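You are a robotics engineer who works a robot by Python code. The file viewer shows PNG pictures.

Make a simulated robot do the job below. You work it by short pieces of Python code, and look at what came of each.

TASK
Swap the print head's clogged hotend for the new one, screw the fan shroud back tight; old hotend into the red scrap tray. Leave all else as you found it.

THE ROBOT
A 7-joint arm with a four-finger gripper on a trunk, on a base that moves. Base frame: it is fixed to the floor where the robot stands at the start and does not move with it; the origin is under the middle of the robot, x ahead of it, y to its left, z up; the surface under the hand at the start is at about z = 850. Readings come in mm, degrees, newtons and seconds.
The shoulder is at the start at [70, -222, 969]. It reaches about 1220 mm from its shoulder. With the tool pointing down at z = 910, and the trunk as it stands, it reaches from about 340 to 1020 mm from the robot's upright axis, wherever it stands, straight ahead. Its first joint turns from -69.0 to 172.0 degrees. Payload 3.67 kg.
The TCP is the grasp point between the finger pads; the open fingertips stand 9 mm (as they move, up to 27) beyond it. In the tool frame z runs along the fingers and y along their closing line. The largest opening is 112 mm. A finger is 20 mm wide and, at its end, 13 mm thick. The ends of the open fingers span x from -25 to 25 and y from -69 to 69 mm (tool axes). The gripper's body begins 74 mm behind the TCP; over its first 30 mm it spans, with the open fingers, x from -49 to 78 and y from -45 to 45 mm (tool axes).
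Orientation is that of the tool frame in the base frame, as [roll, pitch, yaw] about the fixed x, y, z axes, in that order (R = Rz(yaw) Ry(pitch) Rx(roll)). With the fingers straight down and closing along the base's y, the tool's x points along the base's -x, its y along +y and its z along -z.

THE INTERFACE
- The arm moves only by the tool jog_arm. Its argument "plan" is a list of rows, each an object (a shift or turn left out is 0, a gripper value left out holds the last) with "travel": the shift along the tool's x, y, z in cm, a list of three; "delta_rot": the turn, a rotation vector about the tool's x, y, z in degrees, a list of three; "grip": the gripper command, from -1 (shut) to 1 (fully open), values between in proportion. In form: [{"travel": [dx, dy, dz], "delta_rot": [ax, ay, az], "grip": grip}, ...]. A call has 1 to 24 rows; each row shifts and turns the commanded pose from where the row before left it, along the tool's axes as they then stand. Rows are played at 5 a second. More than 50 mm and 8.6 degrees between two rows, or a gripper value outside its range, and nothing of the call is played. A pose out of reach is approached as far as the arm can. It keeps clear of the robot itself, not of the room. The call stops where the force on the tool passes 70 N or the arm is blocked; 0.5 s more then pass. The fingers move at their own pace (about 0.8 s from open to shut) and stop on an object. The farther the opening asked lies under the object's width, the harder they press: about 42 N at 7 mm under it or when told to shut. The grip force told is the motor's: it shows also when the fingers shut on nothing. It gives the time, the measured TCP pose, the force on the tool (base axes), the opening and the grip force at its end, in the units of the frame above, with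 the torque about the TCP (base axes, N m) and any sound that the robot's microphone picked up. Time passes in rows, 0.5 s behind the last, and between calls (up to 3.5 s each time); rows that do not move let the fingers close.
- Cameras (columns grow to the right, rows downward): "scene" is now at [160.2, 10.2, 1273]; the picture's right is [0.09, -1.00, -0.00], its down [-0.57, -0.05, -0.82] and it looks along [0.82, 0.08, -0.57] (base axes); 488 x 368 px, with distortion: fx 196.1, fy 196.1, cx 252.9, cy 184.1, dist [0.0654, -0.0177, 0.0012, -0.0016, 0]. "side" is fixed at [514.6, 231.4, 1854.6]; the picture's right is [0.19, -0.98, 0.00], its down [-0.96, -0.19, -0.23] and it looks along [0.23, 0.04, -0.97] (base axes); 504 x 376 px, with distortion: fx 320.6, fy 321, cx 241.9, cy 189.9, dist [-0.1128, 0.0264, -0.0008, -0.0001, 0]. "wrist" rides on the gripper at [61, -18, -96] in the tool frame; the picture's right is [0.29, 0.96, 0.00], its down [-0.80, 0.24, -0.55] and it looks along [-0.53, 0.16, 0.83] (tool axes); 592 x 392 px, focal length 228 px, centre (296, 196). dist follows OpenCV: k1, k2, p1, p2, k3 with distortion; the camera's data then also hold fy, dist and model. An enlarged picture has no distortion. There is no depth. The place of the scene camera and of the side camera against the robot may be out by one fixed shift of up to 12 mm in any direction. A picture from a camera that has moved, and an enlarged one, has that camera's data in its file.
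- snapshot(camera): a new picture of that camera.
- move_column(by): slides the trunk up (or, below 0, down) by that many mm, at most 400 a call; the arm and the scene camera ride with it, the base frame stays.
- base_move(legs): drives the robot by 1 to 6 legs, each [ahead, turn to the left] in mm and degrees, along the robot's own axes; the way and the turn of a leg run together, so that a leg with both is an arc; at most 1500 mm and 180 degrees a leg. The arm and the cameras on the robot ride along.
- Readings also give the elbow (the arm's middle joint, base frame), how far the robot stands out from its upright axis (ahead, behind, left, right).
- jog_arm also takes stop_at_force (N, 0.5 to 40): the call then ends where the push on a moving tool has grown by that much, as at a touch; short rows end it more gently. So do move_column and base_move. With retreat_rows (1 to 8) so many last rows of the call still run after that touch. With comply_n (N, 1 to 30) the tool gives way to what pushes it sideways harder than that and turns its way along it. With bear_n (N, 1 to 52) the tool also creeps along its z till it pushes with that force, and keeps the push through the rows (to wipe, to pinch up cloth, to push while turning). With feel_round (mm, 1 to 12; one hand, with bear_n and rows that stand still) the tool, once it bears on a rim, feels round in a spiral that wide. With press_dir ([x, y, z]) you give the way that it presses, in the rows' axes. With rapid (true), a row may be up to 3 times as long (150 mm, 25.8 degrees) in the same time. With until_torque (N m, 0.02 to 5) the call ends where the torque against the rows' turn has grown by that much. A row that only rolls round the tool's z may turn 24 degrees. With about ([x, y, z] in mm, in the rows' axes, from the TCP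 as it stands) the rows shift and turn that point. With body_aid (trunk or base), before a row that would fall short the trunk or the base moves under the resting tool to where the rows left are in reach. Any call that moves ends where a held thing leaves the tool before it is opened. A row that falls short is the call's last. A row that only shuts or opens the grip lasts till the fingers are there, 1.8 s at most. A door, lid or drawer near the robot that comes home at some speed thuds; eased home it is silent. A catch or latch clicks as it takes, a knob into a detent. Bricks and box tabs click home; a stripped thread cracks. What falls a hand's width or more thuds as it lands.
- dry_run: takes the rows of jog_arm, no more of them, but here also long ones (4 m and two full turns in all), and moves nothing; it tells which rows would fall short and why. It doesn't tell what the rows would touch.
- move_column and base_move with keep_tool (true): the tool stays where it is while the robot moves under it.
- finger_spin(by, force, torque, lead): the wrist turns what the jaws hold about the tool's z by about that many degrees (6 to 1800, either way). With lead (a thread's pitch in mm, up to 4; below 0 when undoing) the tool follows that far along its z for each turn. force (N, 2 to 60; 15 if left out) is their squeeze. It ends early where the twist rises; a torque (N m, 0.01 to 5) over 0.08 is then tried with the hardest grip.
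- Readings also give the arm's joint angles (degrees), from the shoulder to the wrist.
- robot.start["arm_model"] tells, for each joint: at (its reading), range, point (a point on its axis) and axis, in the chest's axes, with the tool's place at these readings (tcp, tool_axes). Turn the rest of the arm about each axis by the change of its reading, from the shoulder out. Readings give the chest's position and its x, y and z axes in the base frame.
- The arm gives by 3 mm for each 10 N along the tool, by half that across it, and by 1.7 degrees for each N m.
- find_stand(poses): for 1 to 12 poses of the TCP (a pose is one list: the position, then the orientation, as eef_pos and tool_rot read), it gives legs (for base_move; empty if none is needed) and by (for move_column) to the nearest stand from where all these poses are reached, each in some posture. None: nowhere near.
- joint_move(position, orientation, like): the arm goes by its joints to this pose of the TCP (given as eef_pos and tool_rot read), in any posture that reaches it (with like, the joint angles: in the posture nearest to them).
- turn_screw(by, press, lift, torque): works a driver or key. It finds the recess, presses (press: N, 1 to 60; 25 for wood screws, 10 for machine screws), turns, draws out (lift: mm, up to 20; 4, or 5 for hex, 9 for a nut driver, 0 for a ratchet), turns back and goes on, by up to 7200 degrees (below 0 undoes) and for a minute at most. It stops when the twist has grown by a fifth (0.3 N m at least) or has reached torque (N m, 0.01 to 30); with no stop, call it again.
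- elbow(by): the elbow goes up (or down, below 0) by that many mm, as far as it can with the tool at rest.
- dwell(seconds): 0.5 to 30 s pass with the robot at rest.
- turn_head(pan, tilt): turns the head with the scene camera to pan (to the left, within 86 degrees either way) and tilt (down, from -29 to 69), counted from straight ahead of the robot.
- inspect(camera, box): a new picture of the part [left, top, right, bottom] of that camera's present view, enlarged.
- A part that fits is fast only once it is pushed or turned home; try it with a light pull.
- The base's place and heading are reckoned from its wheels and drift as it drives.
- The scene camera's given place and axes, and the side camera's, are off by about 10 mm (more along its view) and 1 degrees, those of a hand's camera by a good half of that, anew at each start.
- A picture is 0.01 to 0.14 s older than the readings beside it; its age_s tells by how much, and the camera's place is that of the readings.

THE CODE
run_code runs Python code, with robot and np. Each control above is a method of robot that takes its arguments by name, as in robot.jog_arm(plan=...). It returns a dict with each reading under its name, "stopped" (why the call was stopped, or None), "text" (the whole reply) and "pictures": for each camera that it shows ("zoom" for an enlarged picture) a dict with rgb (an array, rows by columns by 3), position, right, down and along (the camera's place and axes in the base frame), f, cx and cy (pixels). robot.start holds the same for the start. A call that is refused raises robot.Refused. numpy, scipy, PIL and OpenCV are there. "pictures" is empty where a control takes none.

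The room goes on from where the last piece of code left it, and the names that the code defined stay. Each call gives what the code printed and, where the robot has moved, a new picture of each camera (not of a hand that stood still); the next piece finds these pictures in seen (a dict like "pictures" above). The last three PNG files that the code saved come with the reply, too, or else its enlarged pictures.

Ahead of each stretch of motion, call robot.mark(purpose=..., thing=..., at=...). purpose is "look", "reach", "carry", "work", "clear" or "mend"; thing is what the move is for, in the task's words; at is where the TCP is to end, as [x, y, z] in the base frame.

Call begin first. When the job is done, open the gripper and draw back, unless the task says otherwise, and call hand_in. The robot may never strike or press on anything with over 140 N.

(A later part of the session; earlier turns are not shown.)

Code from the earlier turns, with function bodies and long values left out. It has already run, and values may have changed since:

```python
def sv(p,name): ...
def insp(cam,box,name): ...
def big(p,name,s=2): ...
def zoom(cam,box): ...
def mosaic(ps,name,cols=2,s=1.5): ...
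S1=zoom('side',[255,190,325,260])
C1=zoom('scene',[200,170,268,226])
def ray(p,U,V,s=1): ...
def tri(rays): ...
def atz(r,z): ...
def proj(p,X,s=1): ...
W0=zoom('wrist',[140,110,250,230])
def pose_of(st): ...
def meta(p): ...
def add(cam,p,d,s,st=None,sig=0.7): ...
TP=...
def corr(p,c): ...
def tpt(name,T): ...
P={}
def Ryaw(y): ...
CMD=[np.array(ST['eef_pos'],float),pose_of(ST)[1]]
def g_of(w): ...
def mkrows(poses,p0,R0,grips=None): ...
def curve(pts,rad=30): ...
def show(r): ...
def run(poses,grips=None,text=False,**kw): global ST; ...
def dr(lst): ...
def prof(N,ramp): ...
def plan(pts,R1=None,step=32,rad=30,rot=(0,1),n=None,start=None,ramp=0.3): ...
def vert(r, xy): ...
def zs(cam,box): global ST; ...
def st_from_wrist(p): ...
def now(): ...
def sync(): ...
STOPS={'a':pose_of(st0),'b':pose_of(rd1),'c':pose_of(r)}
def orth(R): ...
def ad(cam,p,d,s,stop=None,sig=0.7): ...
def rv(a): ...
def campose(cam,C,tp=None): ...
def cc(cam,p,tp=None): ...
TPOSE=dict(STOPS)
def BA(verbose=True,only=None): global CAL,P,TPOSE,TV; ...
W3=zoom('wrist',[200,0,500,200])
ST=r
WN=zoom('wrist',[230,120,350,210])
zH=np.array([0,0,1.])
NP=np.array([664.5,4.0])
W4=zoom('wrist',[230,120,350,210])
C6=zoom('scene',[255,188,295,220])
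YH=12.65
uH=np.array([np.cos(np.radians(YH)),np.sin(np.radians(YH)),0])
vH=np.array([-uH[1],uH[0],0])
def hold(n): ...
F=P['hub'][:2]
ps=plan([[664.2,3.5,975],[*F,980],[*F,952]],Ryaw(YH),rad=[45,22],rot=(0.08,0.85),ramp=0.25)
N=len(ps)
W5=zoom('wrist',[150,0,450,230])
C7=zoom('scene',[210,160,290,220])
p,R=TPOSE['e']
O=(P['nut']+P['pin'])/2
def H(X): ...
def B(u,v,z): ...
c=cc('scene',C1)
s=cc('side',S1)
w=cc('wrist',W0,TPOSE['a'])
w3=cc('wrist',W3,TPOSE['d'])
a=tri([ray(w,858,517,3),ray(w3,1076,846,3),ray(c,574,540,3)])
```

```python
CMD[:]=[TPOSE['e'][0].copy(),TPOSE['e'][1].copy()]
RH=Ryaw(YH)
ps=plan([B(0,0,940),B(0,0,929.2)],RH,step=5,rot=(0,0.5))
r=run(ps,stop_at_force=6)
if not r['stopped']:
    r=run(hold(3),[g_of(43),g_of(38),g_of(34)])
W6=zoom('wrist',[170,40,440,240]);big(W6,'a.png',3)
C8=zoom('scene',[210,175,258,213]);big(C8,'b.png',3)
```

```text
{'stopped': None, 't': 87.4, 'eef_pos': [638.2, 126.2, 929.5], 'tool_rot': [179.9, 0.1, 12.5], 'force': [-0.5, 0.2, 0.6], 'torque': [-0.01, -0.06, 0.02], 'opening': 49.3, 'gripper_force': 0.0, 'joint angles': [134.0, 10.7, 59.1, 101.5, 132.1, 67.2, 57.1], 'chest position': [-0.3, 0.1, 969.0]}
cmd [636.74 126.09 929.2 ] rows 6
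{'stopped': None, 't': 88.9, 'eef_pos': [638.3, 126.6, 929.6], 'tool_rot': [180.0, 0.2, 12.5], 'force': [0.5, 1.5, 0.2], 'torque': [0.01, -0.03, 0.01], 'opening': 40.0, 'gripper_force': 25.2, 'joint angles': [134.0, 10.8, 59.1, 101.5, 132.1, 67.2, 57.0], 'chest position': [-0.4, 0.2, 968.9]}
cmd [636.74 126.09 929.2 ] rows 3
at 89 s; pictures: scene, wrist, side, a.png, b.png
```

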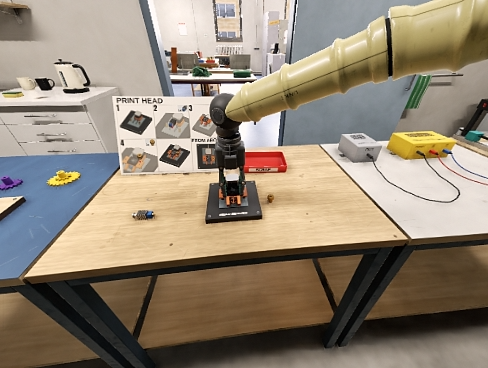

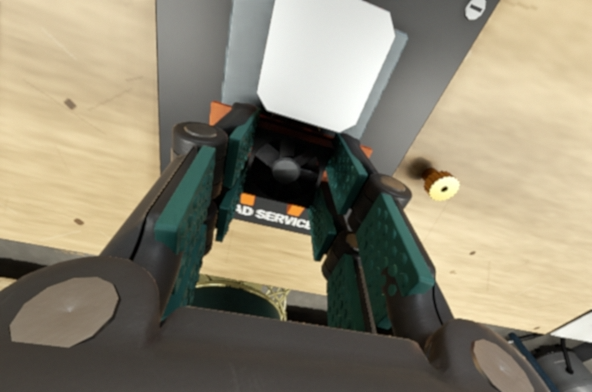

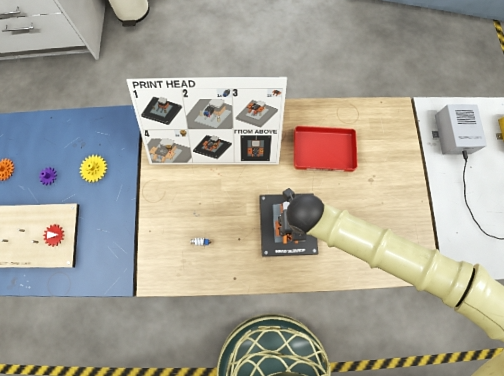

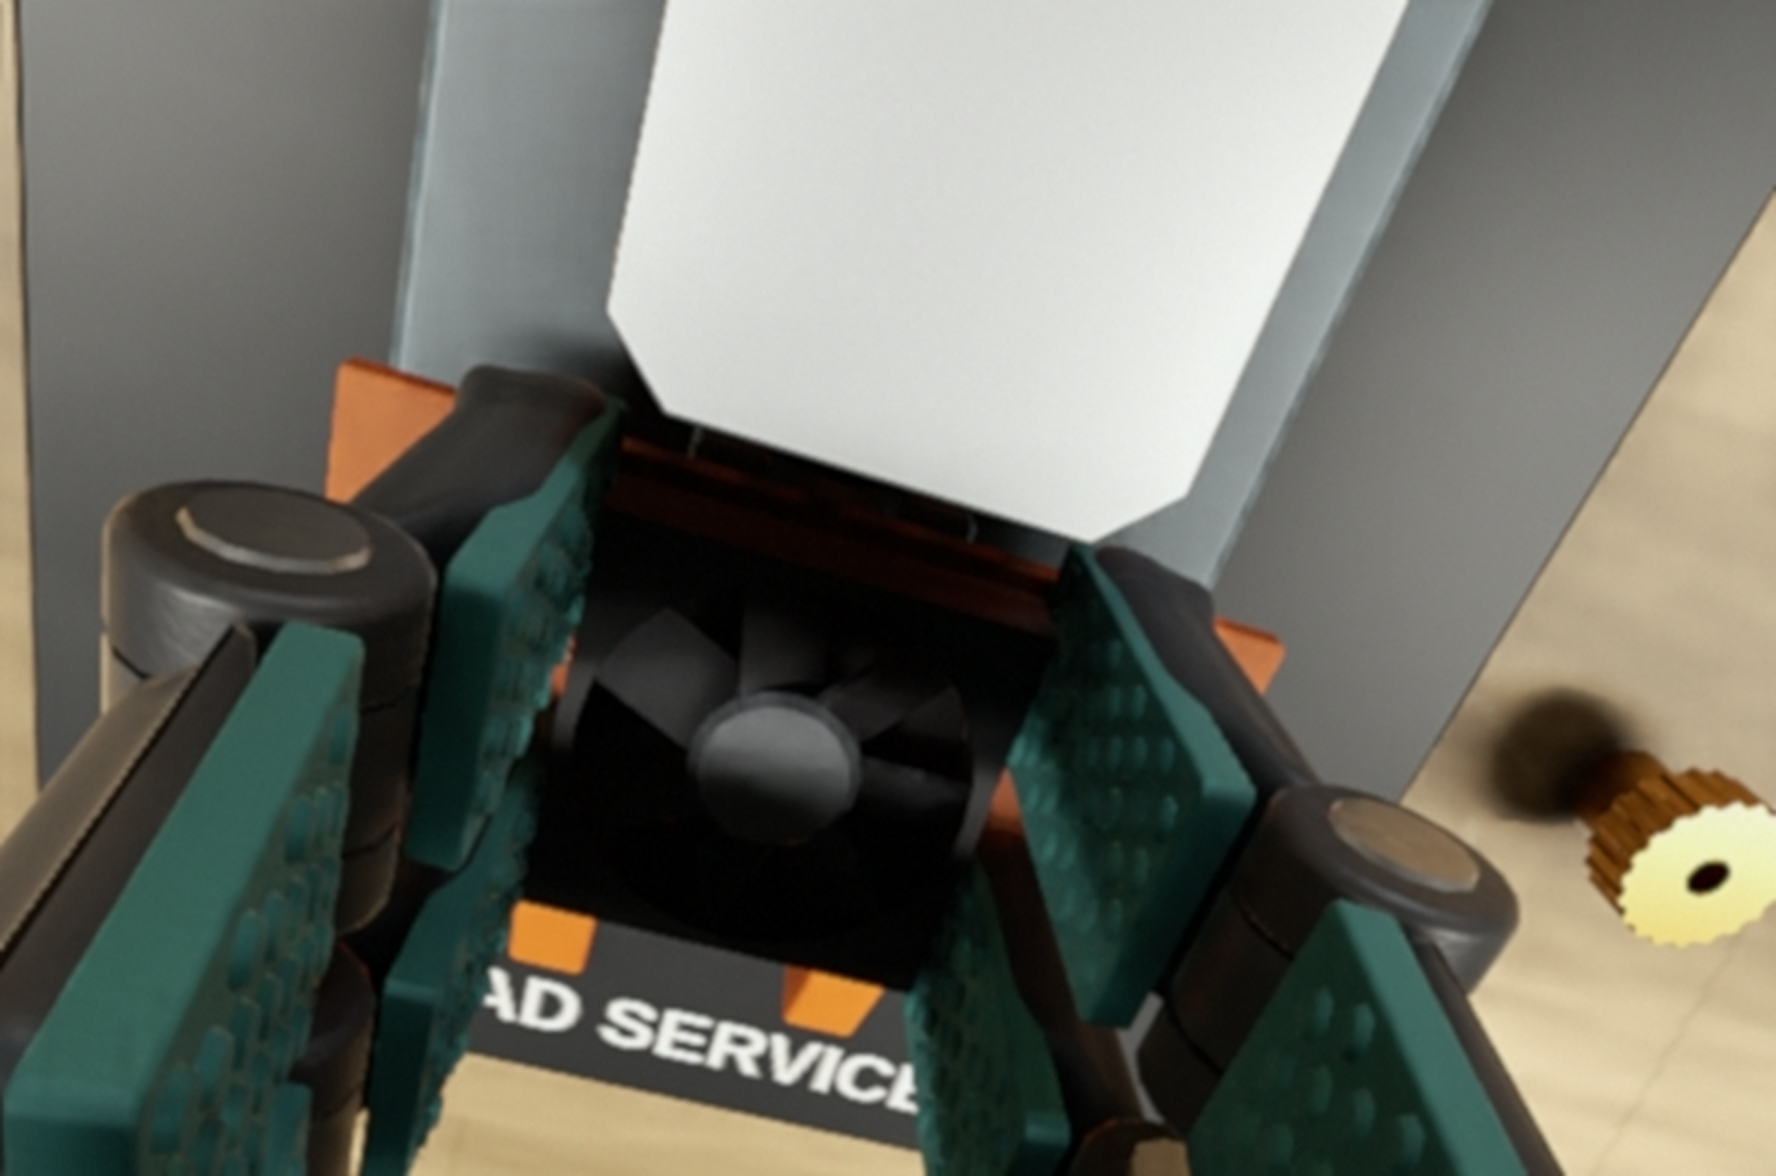

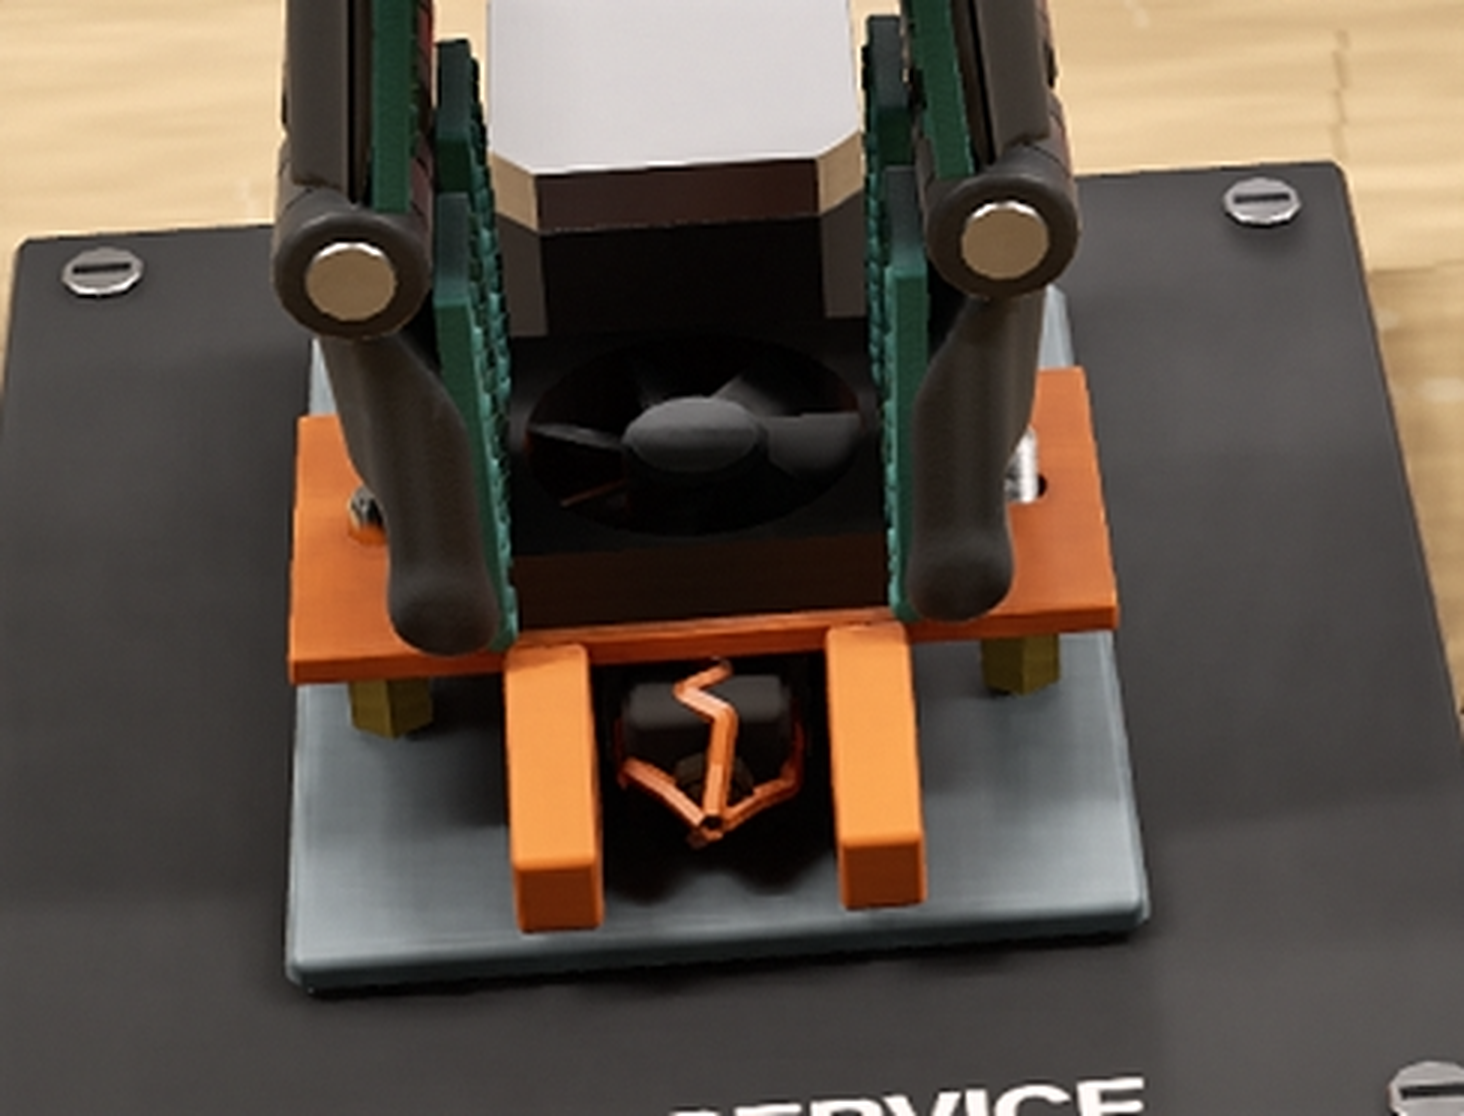

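```python
STOPS['f']=pose_of(ST);cmd_f=[CMD[0].copy(),CMD[1].copy()]
ad('wrist',W6,dict(m1=(664,410),m2=(1089,541),m3=(1187,495),m6=(608,311),nutT=(1708,877)),3,'f')
TP.update({'f_yl':(33,10),'f_zl':(-22.7,0.5)})
ad('scene',C8,{'T:f:l:-1:-1':(350,283),'T:f:l:-1:1':(1004,240),'sFL':(102,269),'sFR':(1262,199),'m1':(536,175),'m2':(816,157)},3,'f',0.7)
print('old tip',H(tri([ray(cc('scene',C1),713,660,3),ray(cc('side',S1),760,806,3)])[0]))
robot.mark(purpose='carry',thing='fan shroud',at=[float(a) for a in B(-65,0,900)])
r=run(plan([B(0,0,945)],RH,step=5),stop_at_force=10)
if not r['stopped']:
    r=run(plan([B(0,0,958),B(-65,0,958),B(-65,0,905)],RH,rad=[12,22],step=20))
    r=run([(B(-65,0,905-1.2*(i+1)),RH) for i in range(8)],stop_at_force=3)
W7=zoom('wrist',[150,0,450,230]);big(W7,'a.png',3)
C9=zoom('scene',[200,178,268,230]);big(C9,'b.png',3)
```

```text
old tip [-35.99   0.14 886.67]
{'stopped': None, 't': 90.3, 'eef_pos': [637.9, 125.8, 945.0], 'tool_rot': [180.0, 0.2, 12.5], 'force': [-0.4, 0.3, -1.0], 'torque': [0.0, -0.02, 0.01], 'opening': 40.0, 'gripper_force': 25.5, 'joint angles': [134.6, 11.0, 59.8, 100.8, 132.9, 68.6, 56.5], 'chest position': [-0.4, 0.2, 969.0]}
cmd [636.74 126.09 945.  ] rows 5
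{'stopped': None, 't': 92.1, 'eef_pos': [575.3, 112.0, 920.5], 'tool_rot': [180.0, 0.1, 12.6], 'force': [-2.8, -1.6, 33.6], 'torque': [-0.19, 0.11, 0.0], 'opening': 40.0, 'gripper_force': 25.4, 'joint angles': [136.8, 12.7, 59.5, 110.7, 131.5, 63.5, 62.4], 'chest position': [-2.5, -0.7, 971.0]}
cmd [573.32 111.86 905.  ] rows 8
{'stopped': "stopped in row 2: the force on the tool changed by as much as was asked; the commanded pose now lies on the row's line, as far along as the tool got", 't': 93.1, 'eef_pos': [575.5, 112.7, 919.4], 'tool_rot': [180.0, 0.1, 12.6], 'force': [-0.5, 0.0, 4.2], 'torque': [-0.05, 0.03, -0.07], 'opening': 40.0, 'gripper_force': 25.3, 'joint angles': [136.9, 12.8, 59.6, 110.7, 131.5, 63.6, 62.4], 'chest position': [0.2, 0.1, 969.3]}
cmd [575.5 112.7 919.4] rows 8
at 93 s; pictures: scene, wrist, side, a.png, b.png
```

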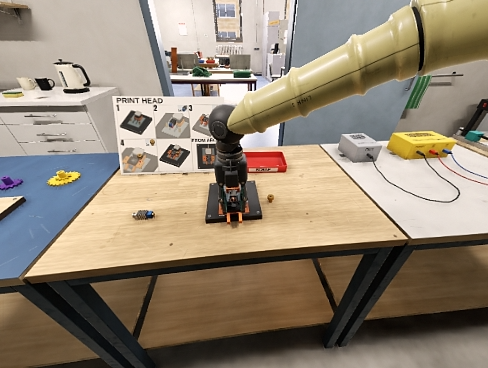

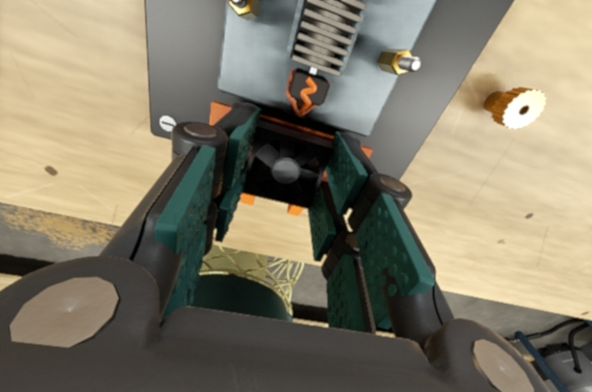

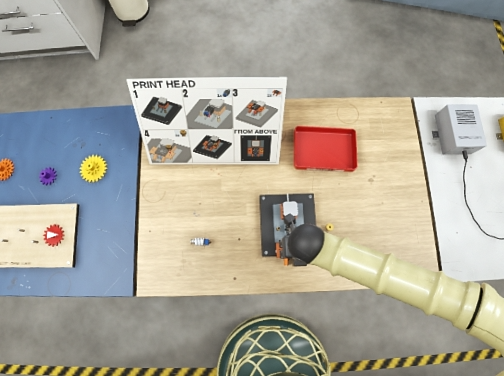

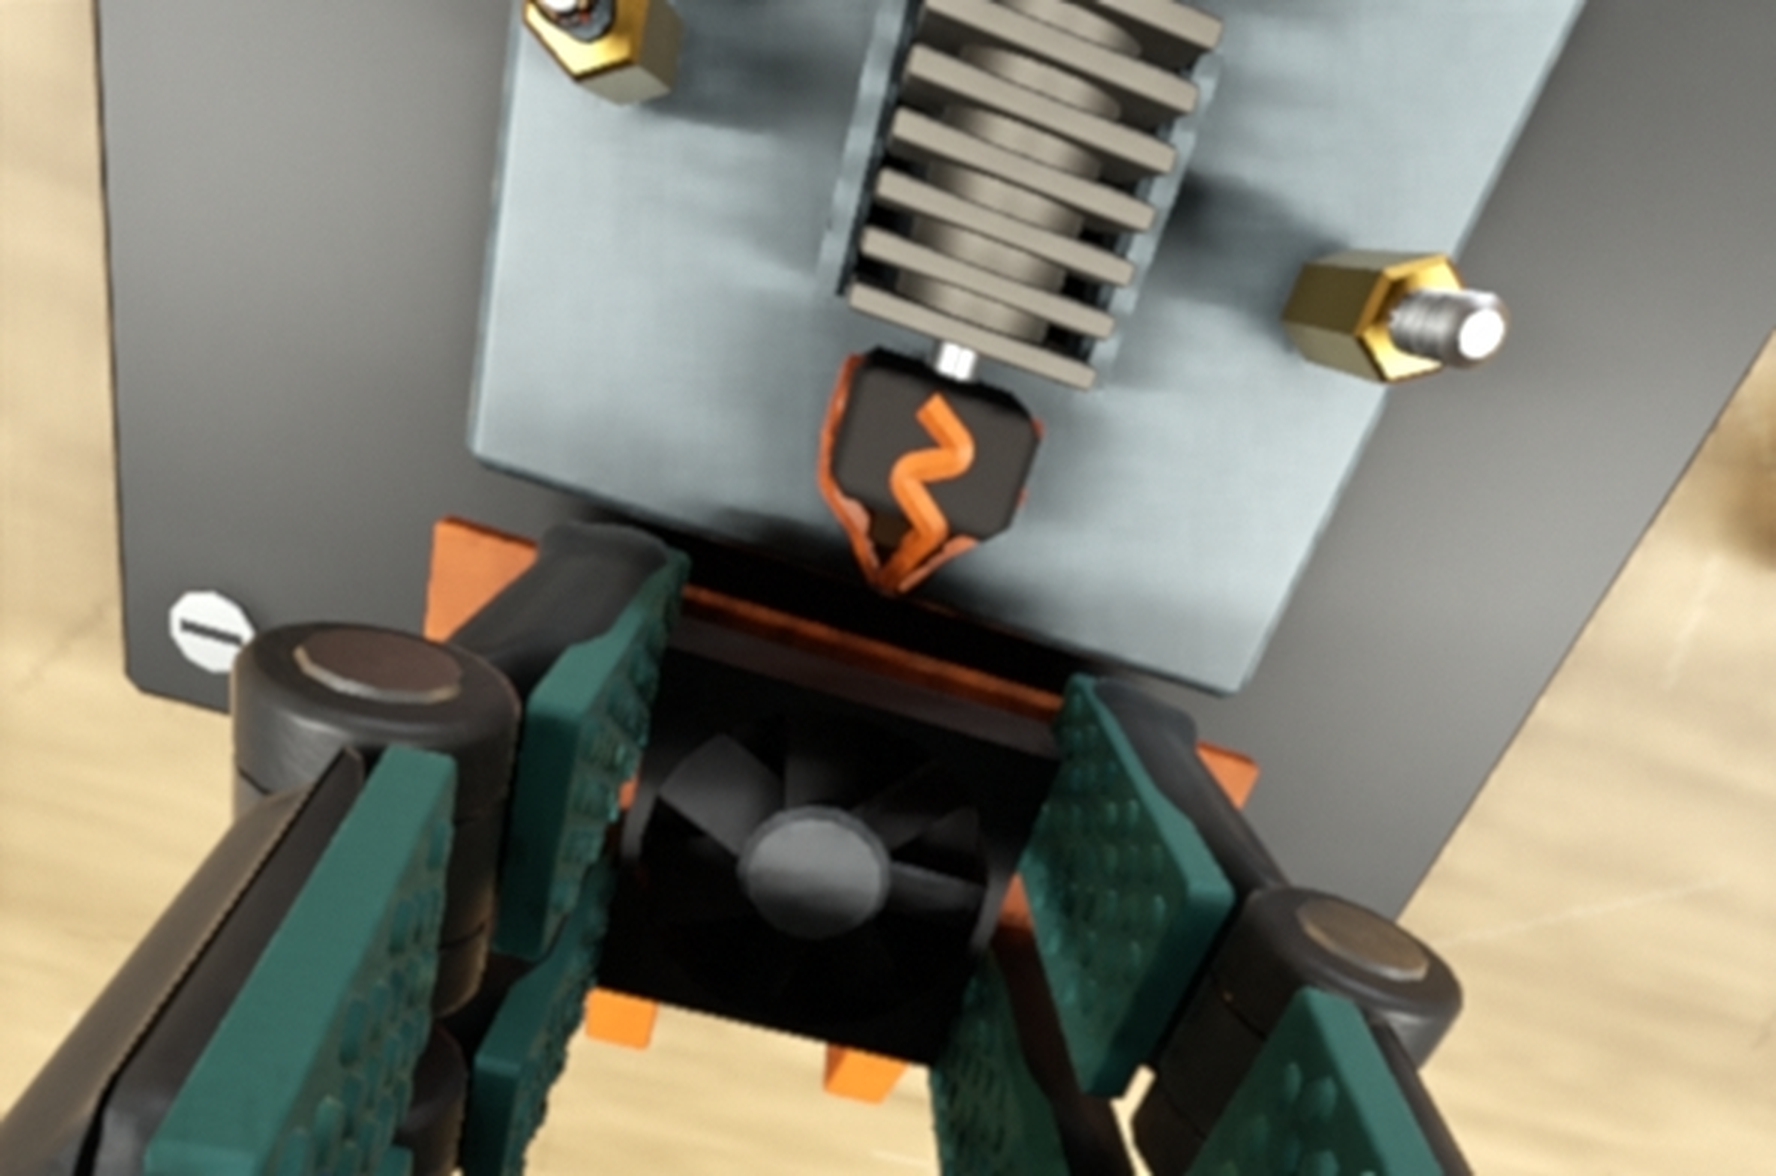

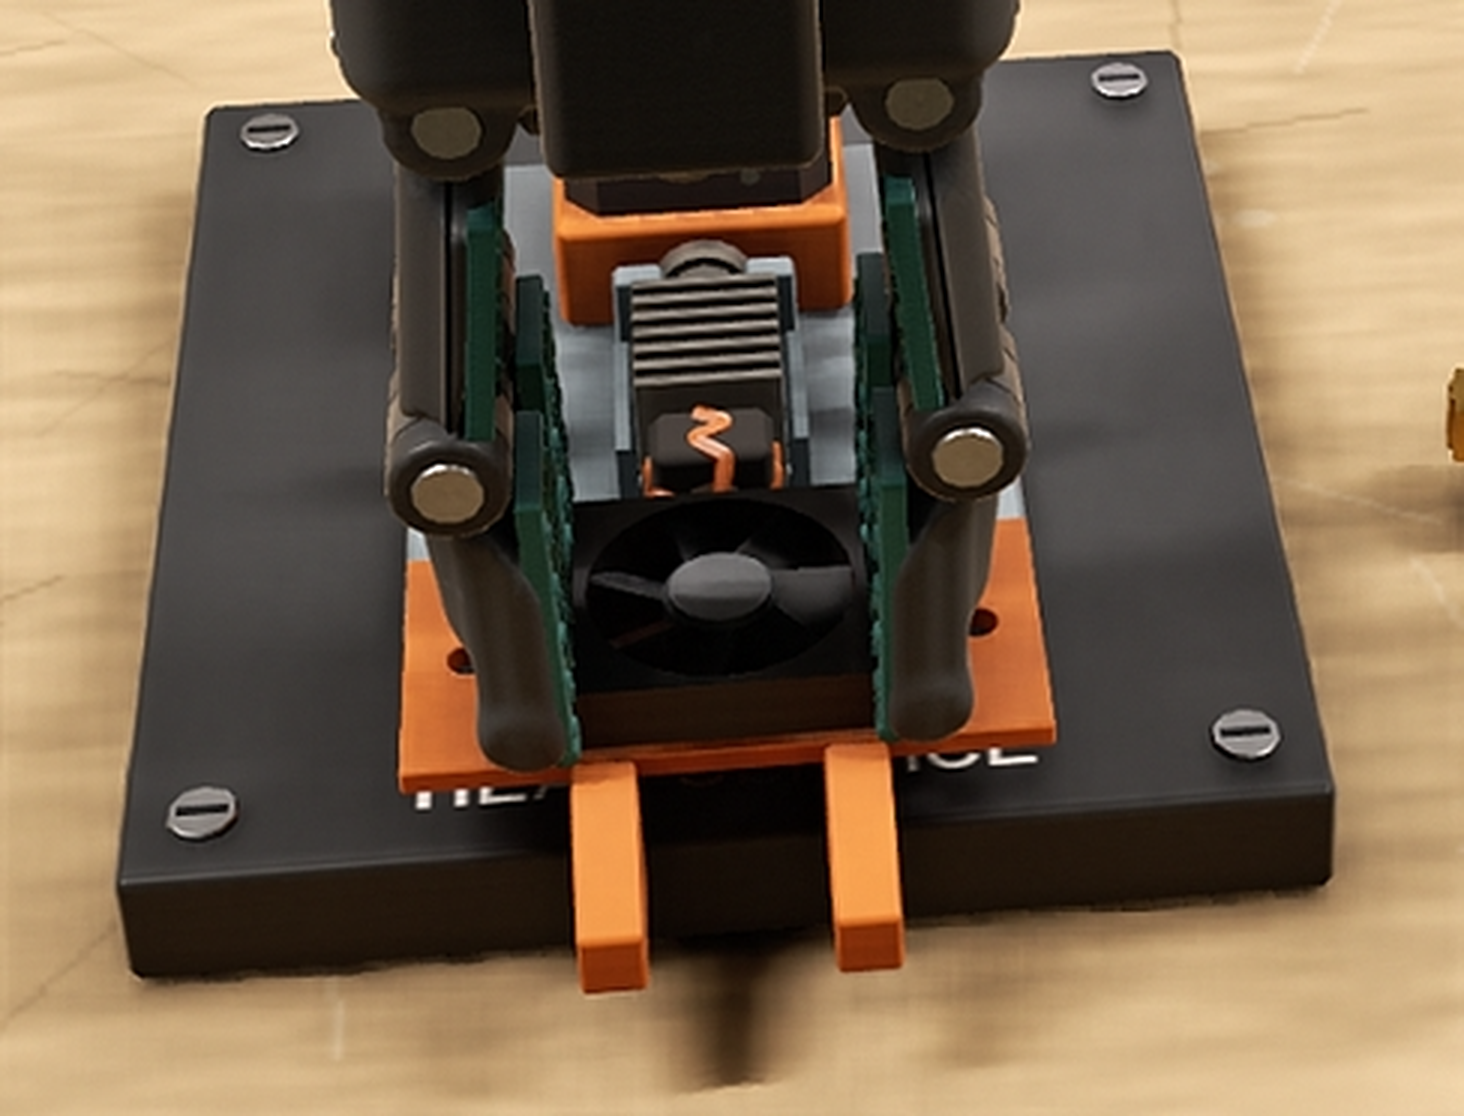

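```python
def gam(p,g=0.5):
    q=dict(p);q['rgb']=(255*(np.asarray(p['rgb'])/255.)**g);return q
Sa=zoom('side',[262,215,312,275]);Ca=zoom('scene',[215,205,253,230]);Wa=zoom('wrist',[200,80,390,170])
mosaic([gam(Sa,.7),gam(Ca),gam(Wa),gam(zoom('side',[266,88,282,100]),.8)],'a.png',s=1.7)
mosaic([gam(zoom('scene',[196,112,218,132]),.8),gam(zoom('scene',[120,148,150,172]),1),gam(W0),gam(C1)],'b.png',s=1.7)
```

```text
at 93 s; pictures: none, as the robot has not moved
```

View /workdir/runs/start0/a.png

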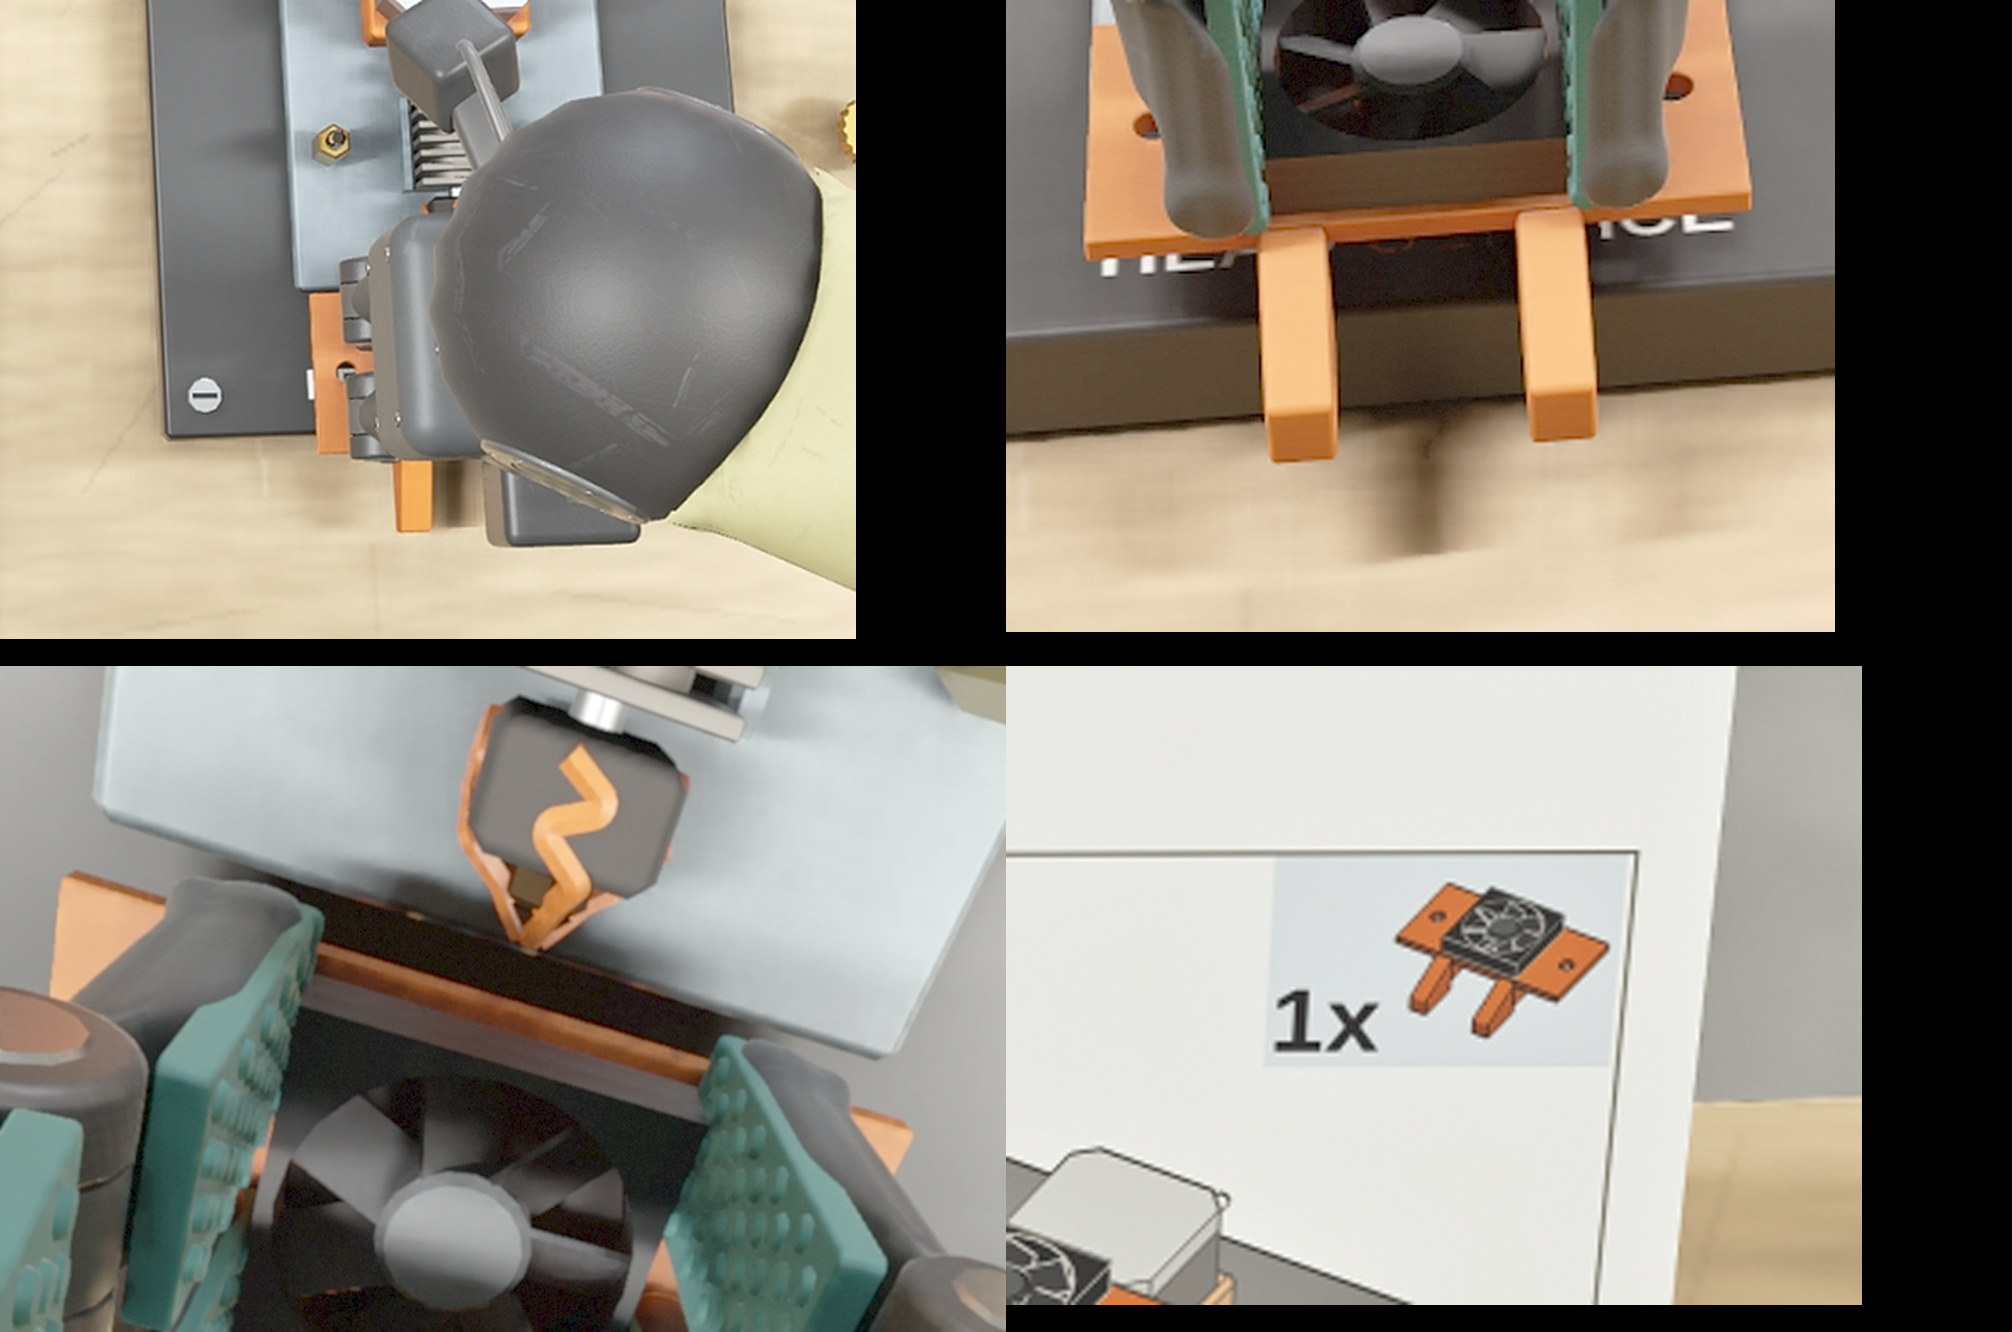

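View /workdir/runs/start0/b.png

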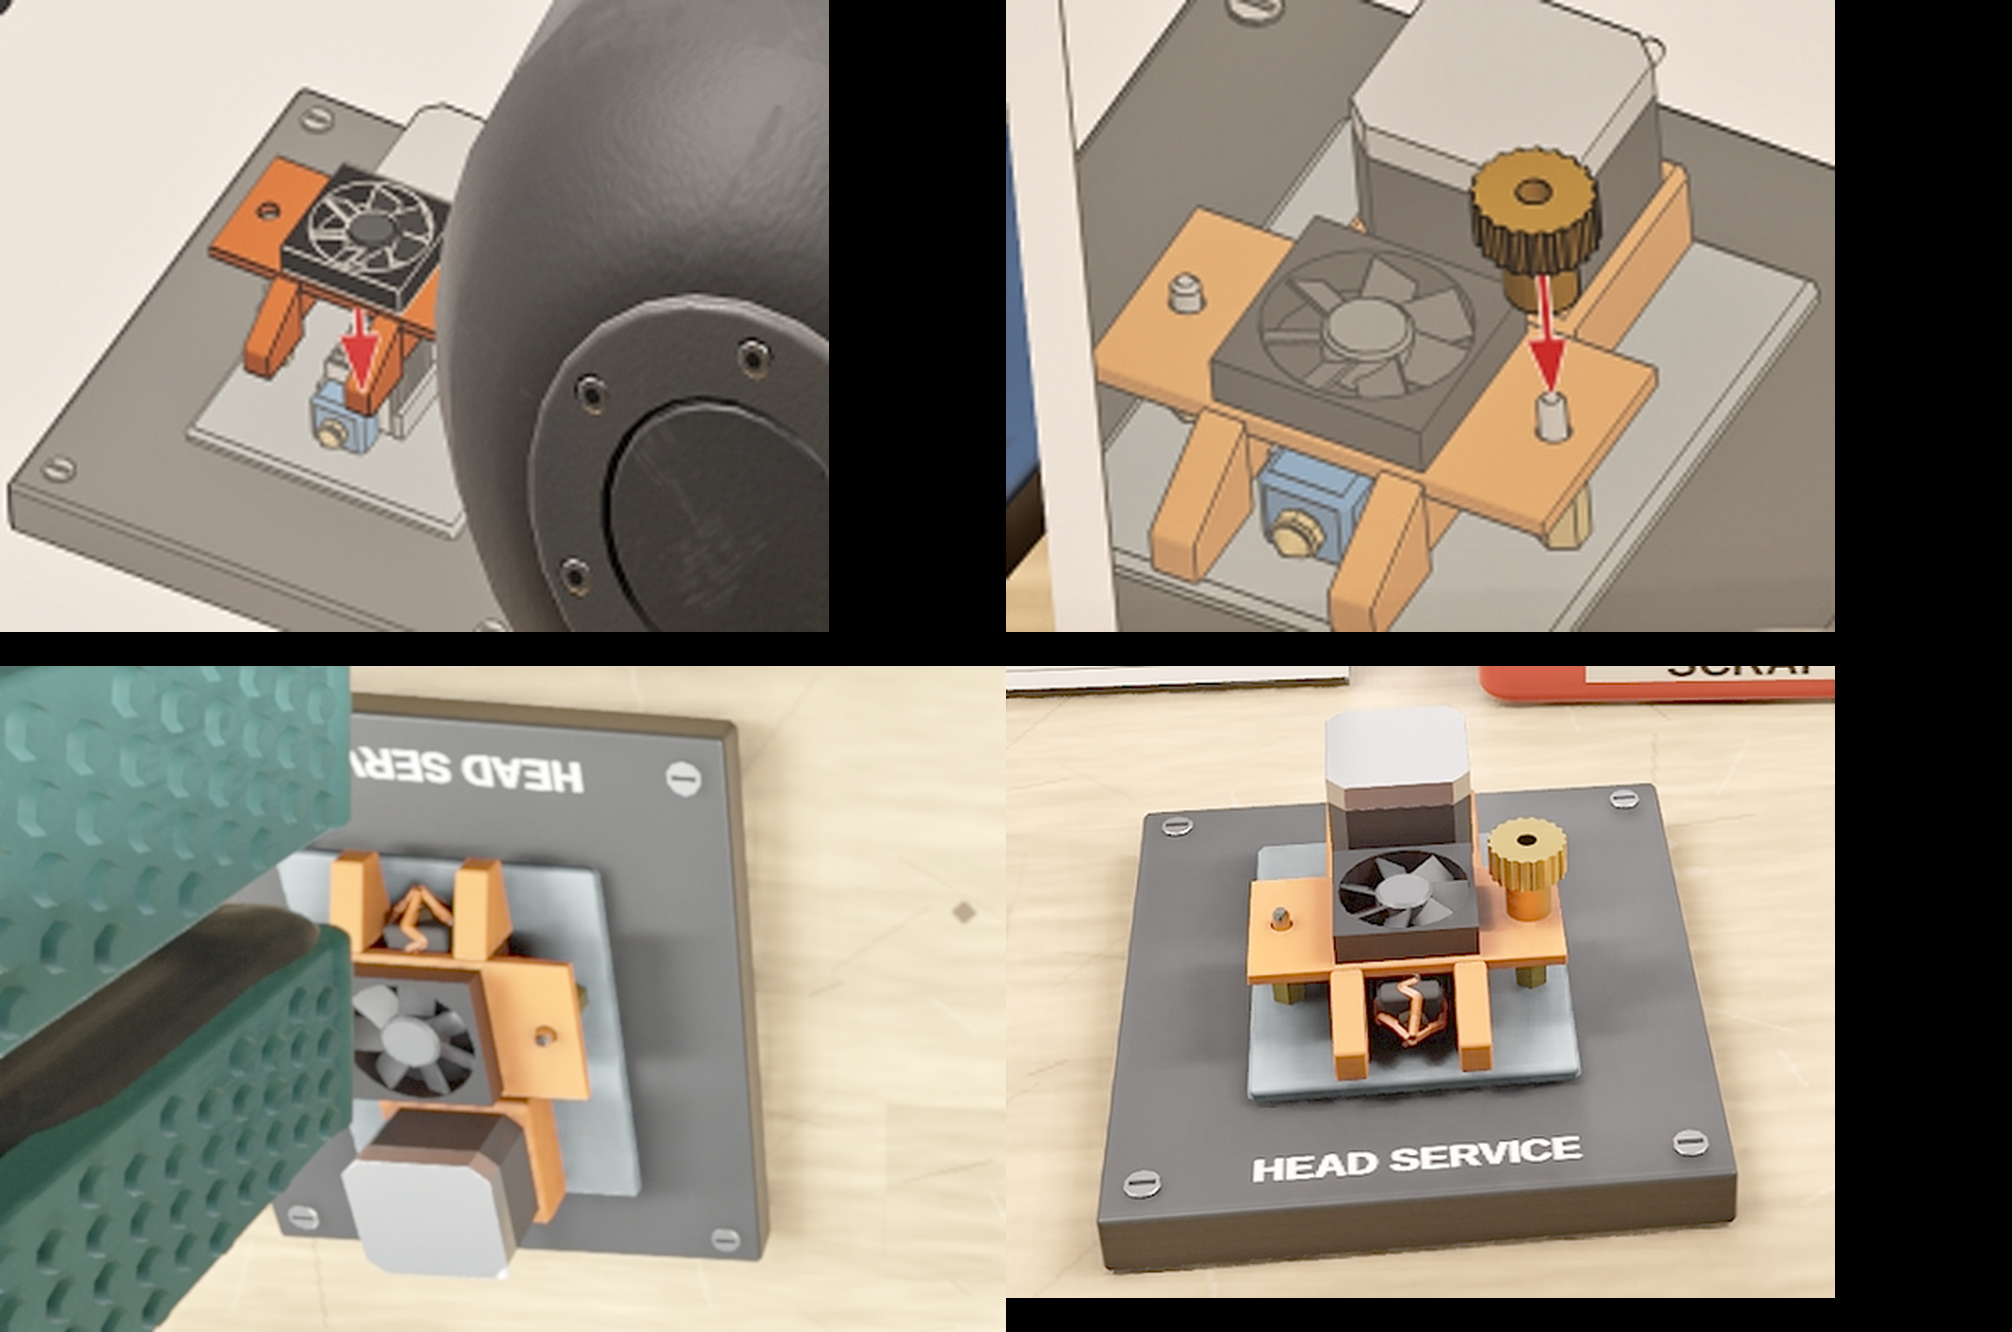

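```python
STOPS['g']=pose_of(ST)
ad('wrist',W7,dict(sNL=(212,631),stud=(1481,333),oNL=(849,306),oNR=(1090,389)),3,'g')
TP.update({'g_yl':(33,10),'g_zl':(-22.7,0.5)})
ad('scene',C9,{'T:g:l:-1:-1':(447,494),'T:g:l:-1:1':(967,456),'T:g:u:-1:-1':(446,131),'T:g:u:-1:1':(919,103),'sNL':(202,809),'sNR':(1246,731),'sFL':(269,130),'sFR':(1118,78),'oNL':(634,390),'oNR':(782,380)},3,'g',0.7)
robot.mark(purpose='clear',thing='fan shroud',at=[float(a) for a in CMD[0]])
run([(CMD[0]+[0,0,0.4],CMD[1]),(CMD[0]+[0,0,0.8],CMD[1])],[g_of(42),g_of(49)])
robot.mark(purpose='reach',thing='clogged hotend',at=[float(a) for a in B(-9,0,913)])
h=H(CMD[0])
ps=plan([B(h[0],h[1],948),B(-9,0,948),B(-9,0,940)],RH,rad=[14,6],step=16)
N=len(ps);r=run(ps,[None]*4+[g_of(30)]*(N-4))
W8=zoom('wrist',[200,60,400,220]);big(gam(W8,.7),'a.png',3)
C10=zoom('scene',[210,178,258,216]);big(gam(C10,.7),'b.png',3)
STOPS['h']=pose_of(ST)
```

```text
{'stopped': None, 't': 94.0, 'eef_pos': [574.0, 111.5, 918.3], 'tool_rot': [180.0, 0.1, 12.6], 'force': [-0.6, -0.1, 1.9], 'torque': [-0.03, -0.03, -0.01], 'opening': 48.9, 'gripper_force': 0.4, 'joint angles': [137.0, 12.9, 59.5, 110.9, 131.5, 63.5, 62.4], 'chest position': [0.2, 0.2, 969.6]}
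cmd [575.5 112.7 920.2] rows 2
{'stopped': None, 't': 96.0, 'eef_pos': [626.7, 123.6, 937.6], 'tool_rot': [-179.9, 0.1, 12.6], 'force': [0.7, 0.2, 0.1], 'torque': [0.01, -0.01, -0.02], 'opening': 29.6, 'gripper_force': 0.0, 'joint angles': [134.7, 11.5, 59.9, 102.8, 132.2, 67.5, 57.8], 'chest position': [0.3, 0.3, 969.5]}
cmd [627.96 124.12 940.  ] rows 7
at 96 s; pictures: scene, wrist, side, a.png, b.png
```

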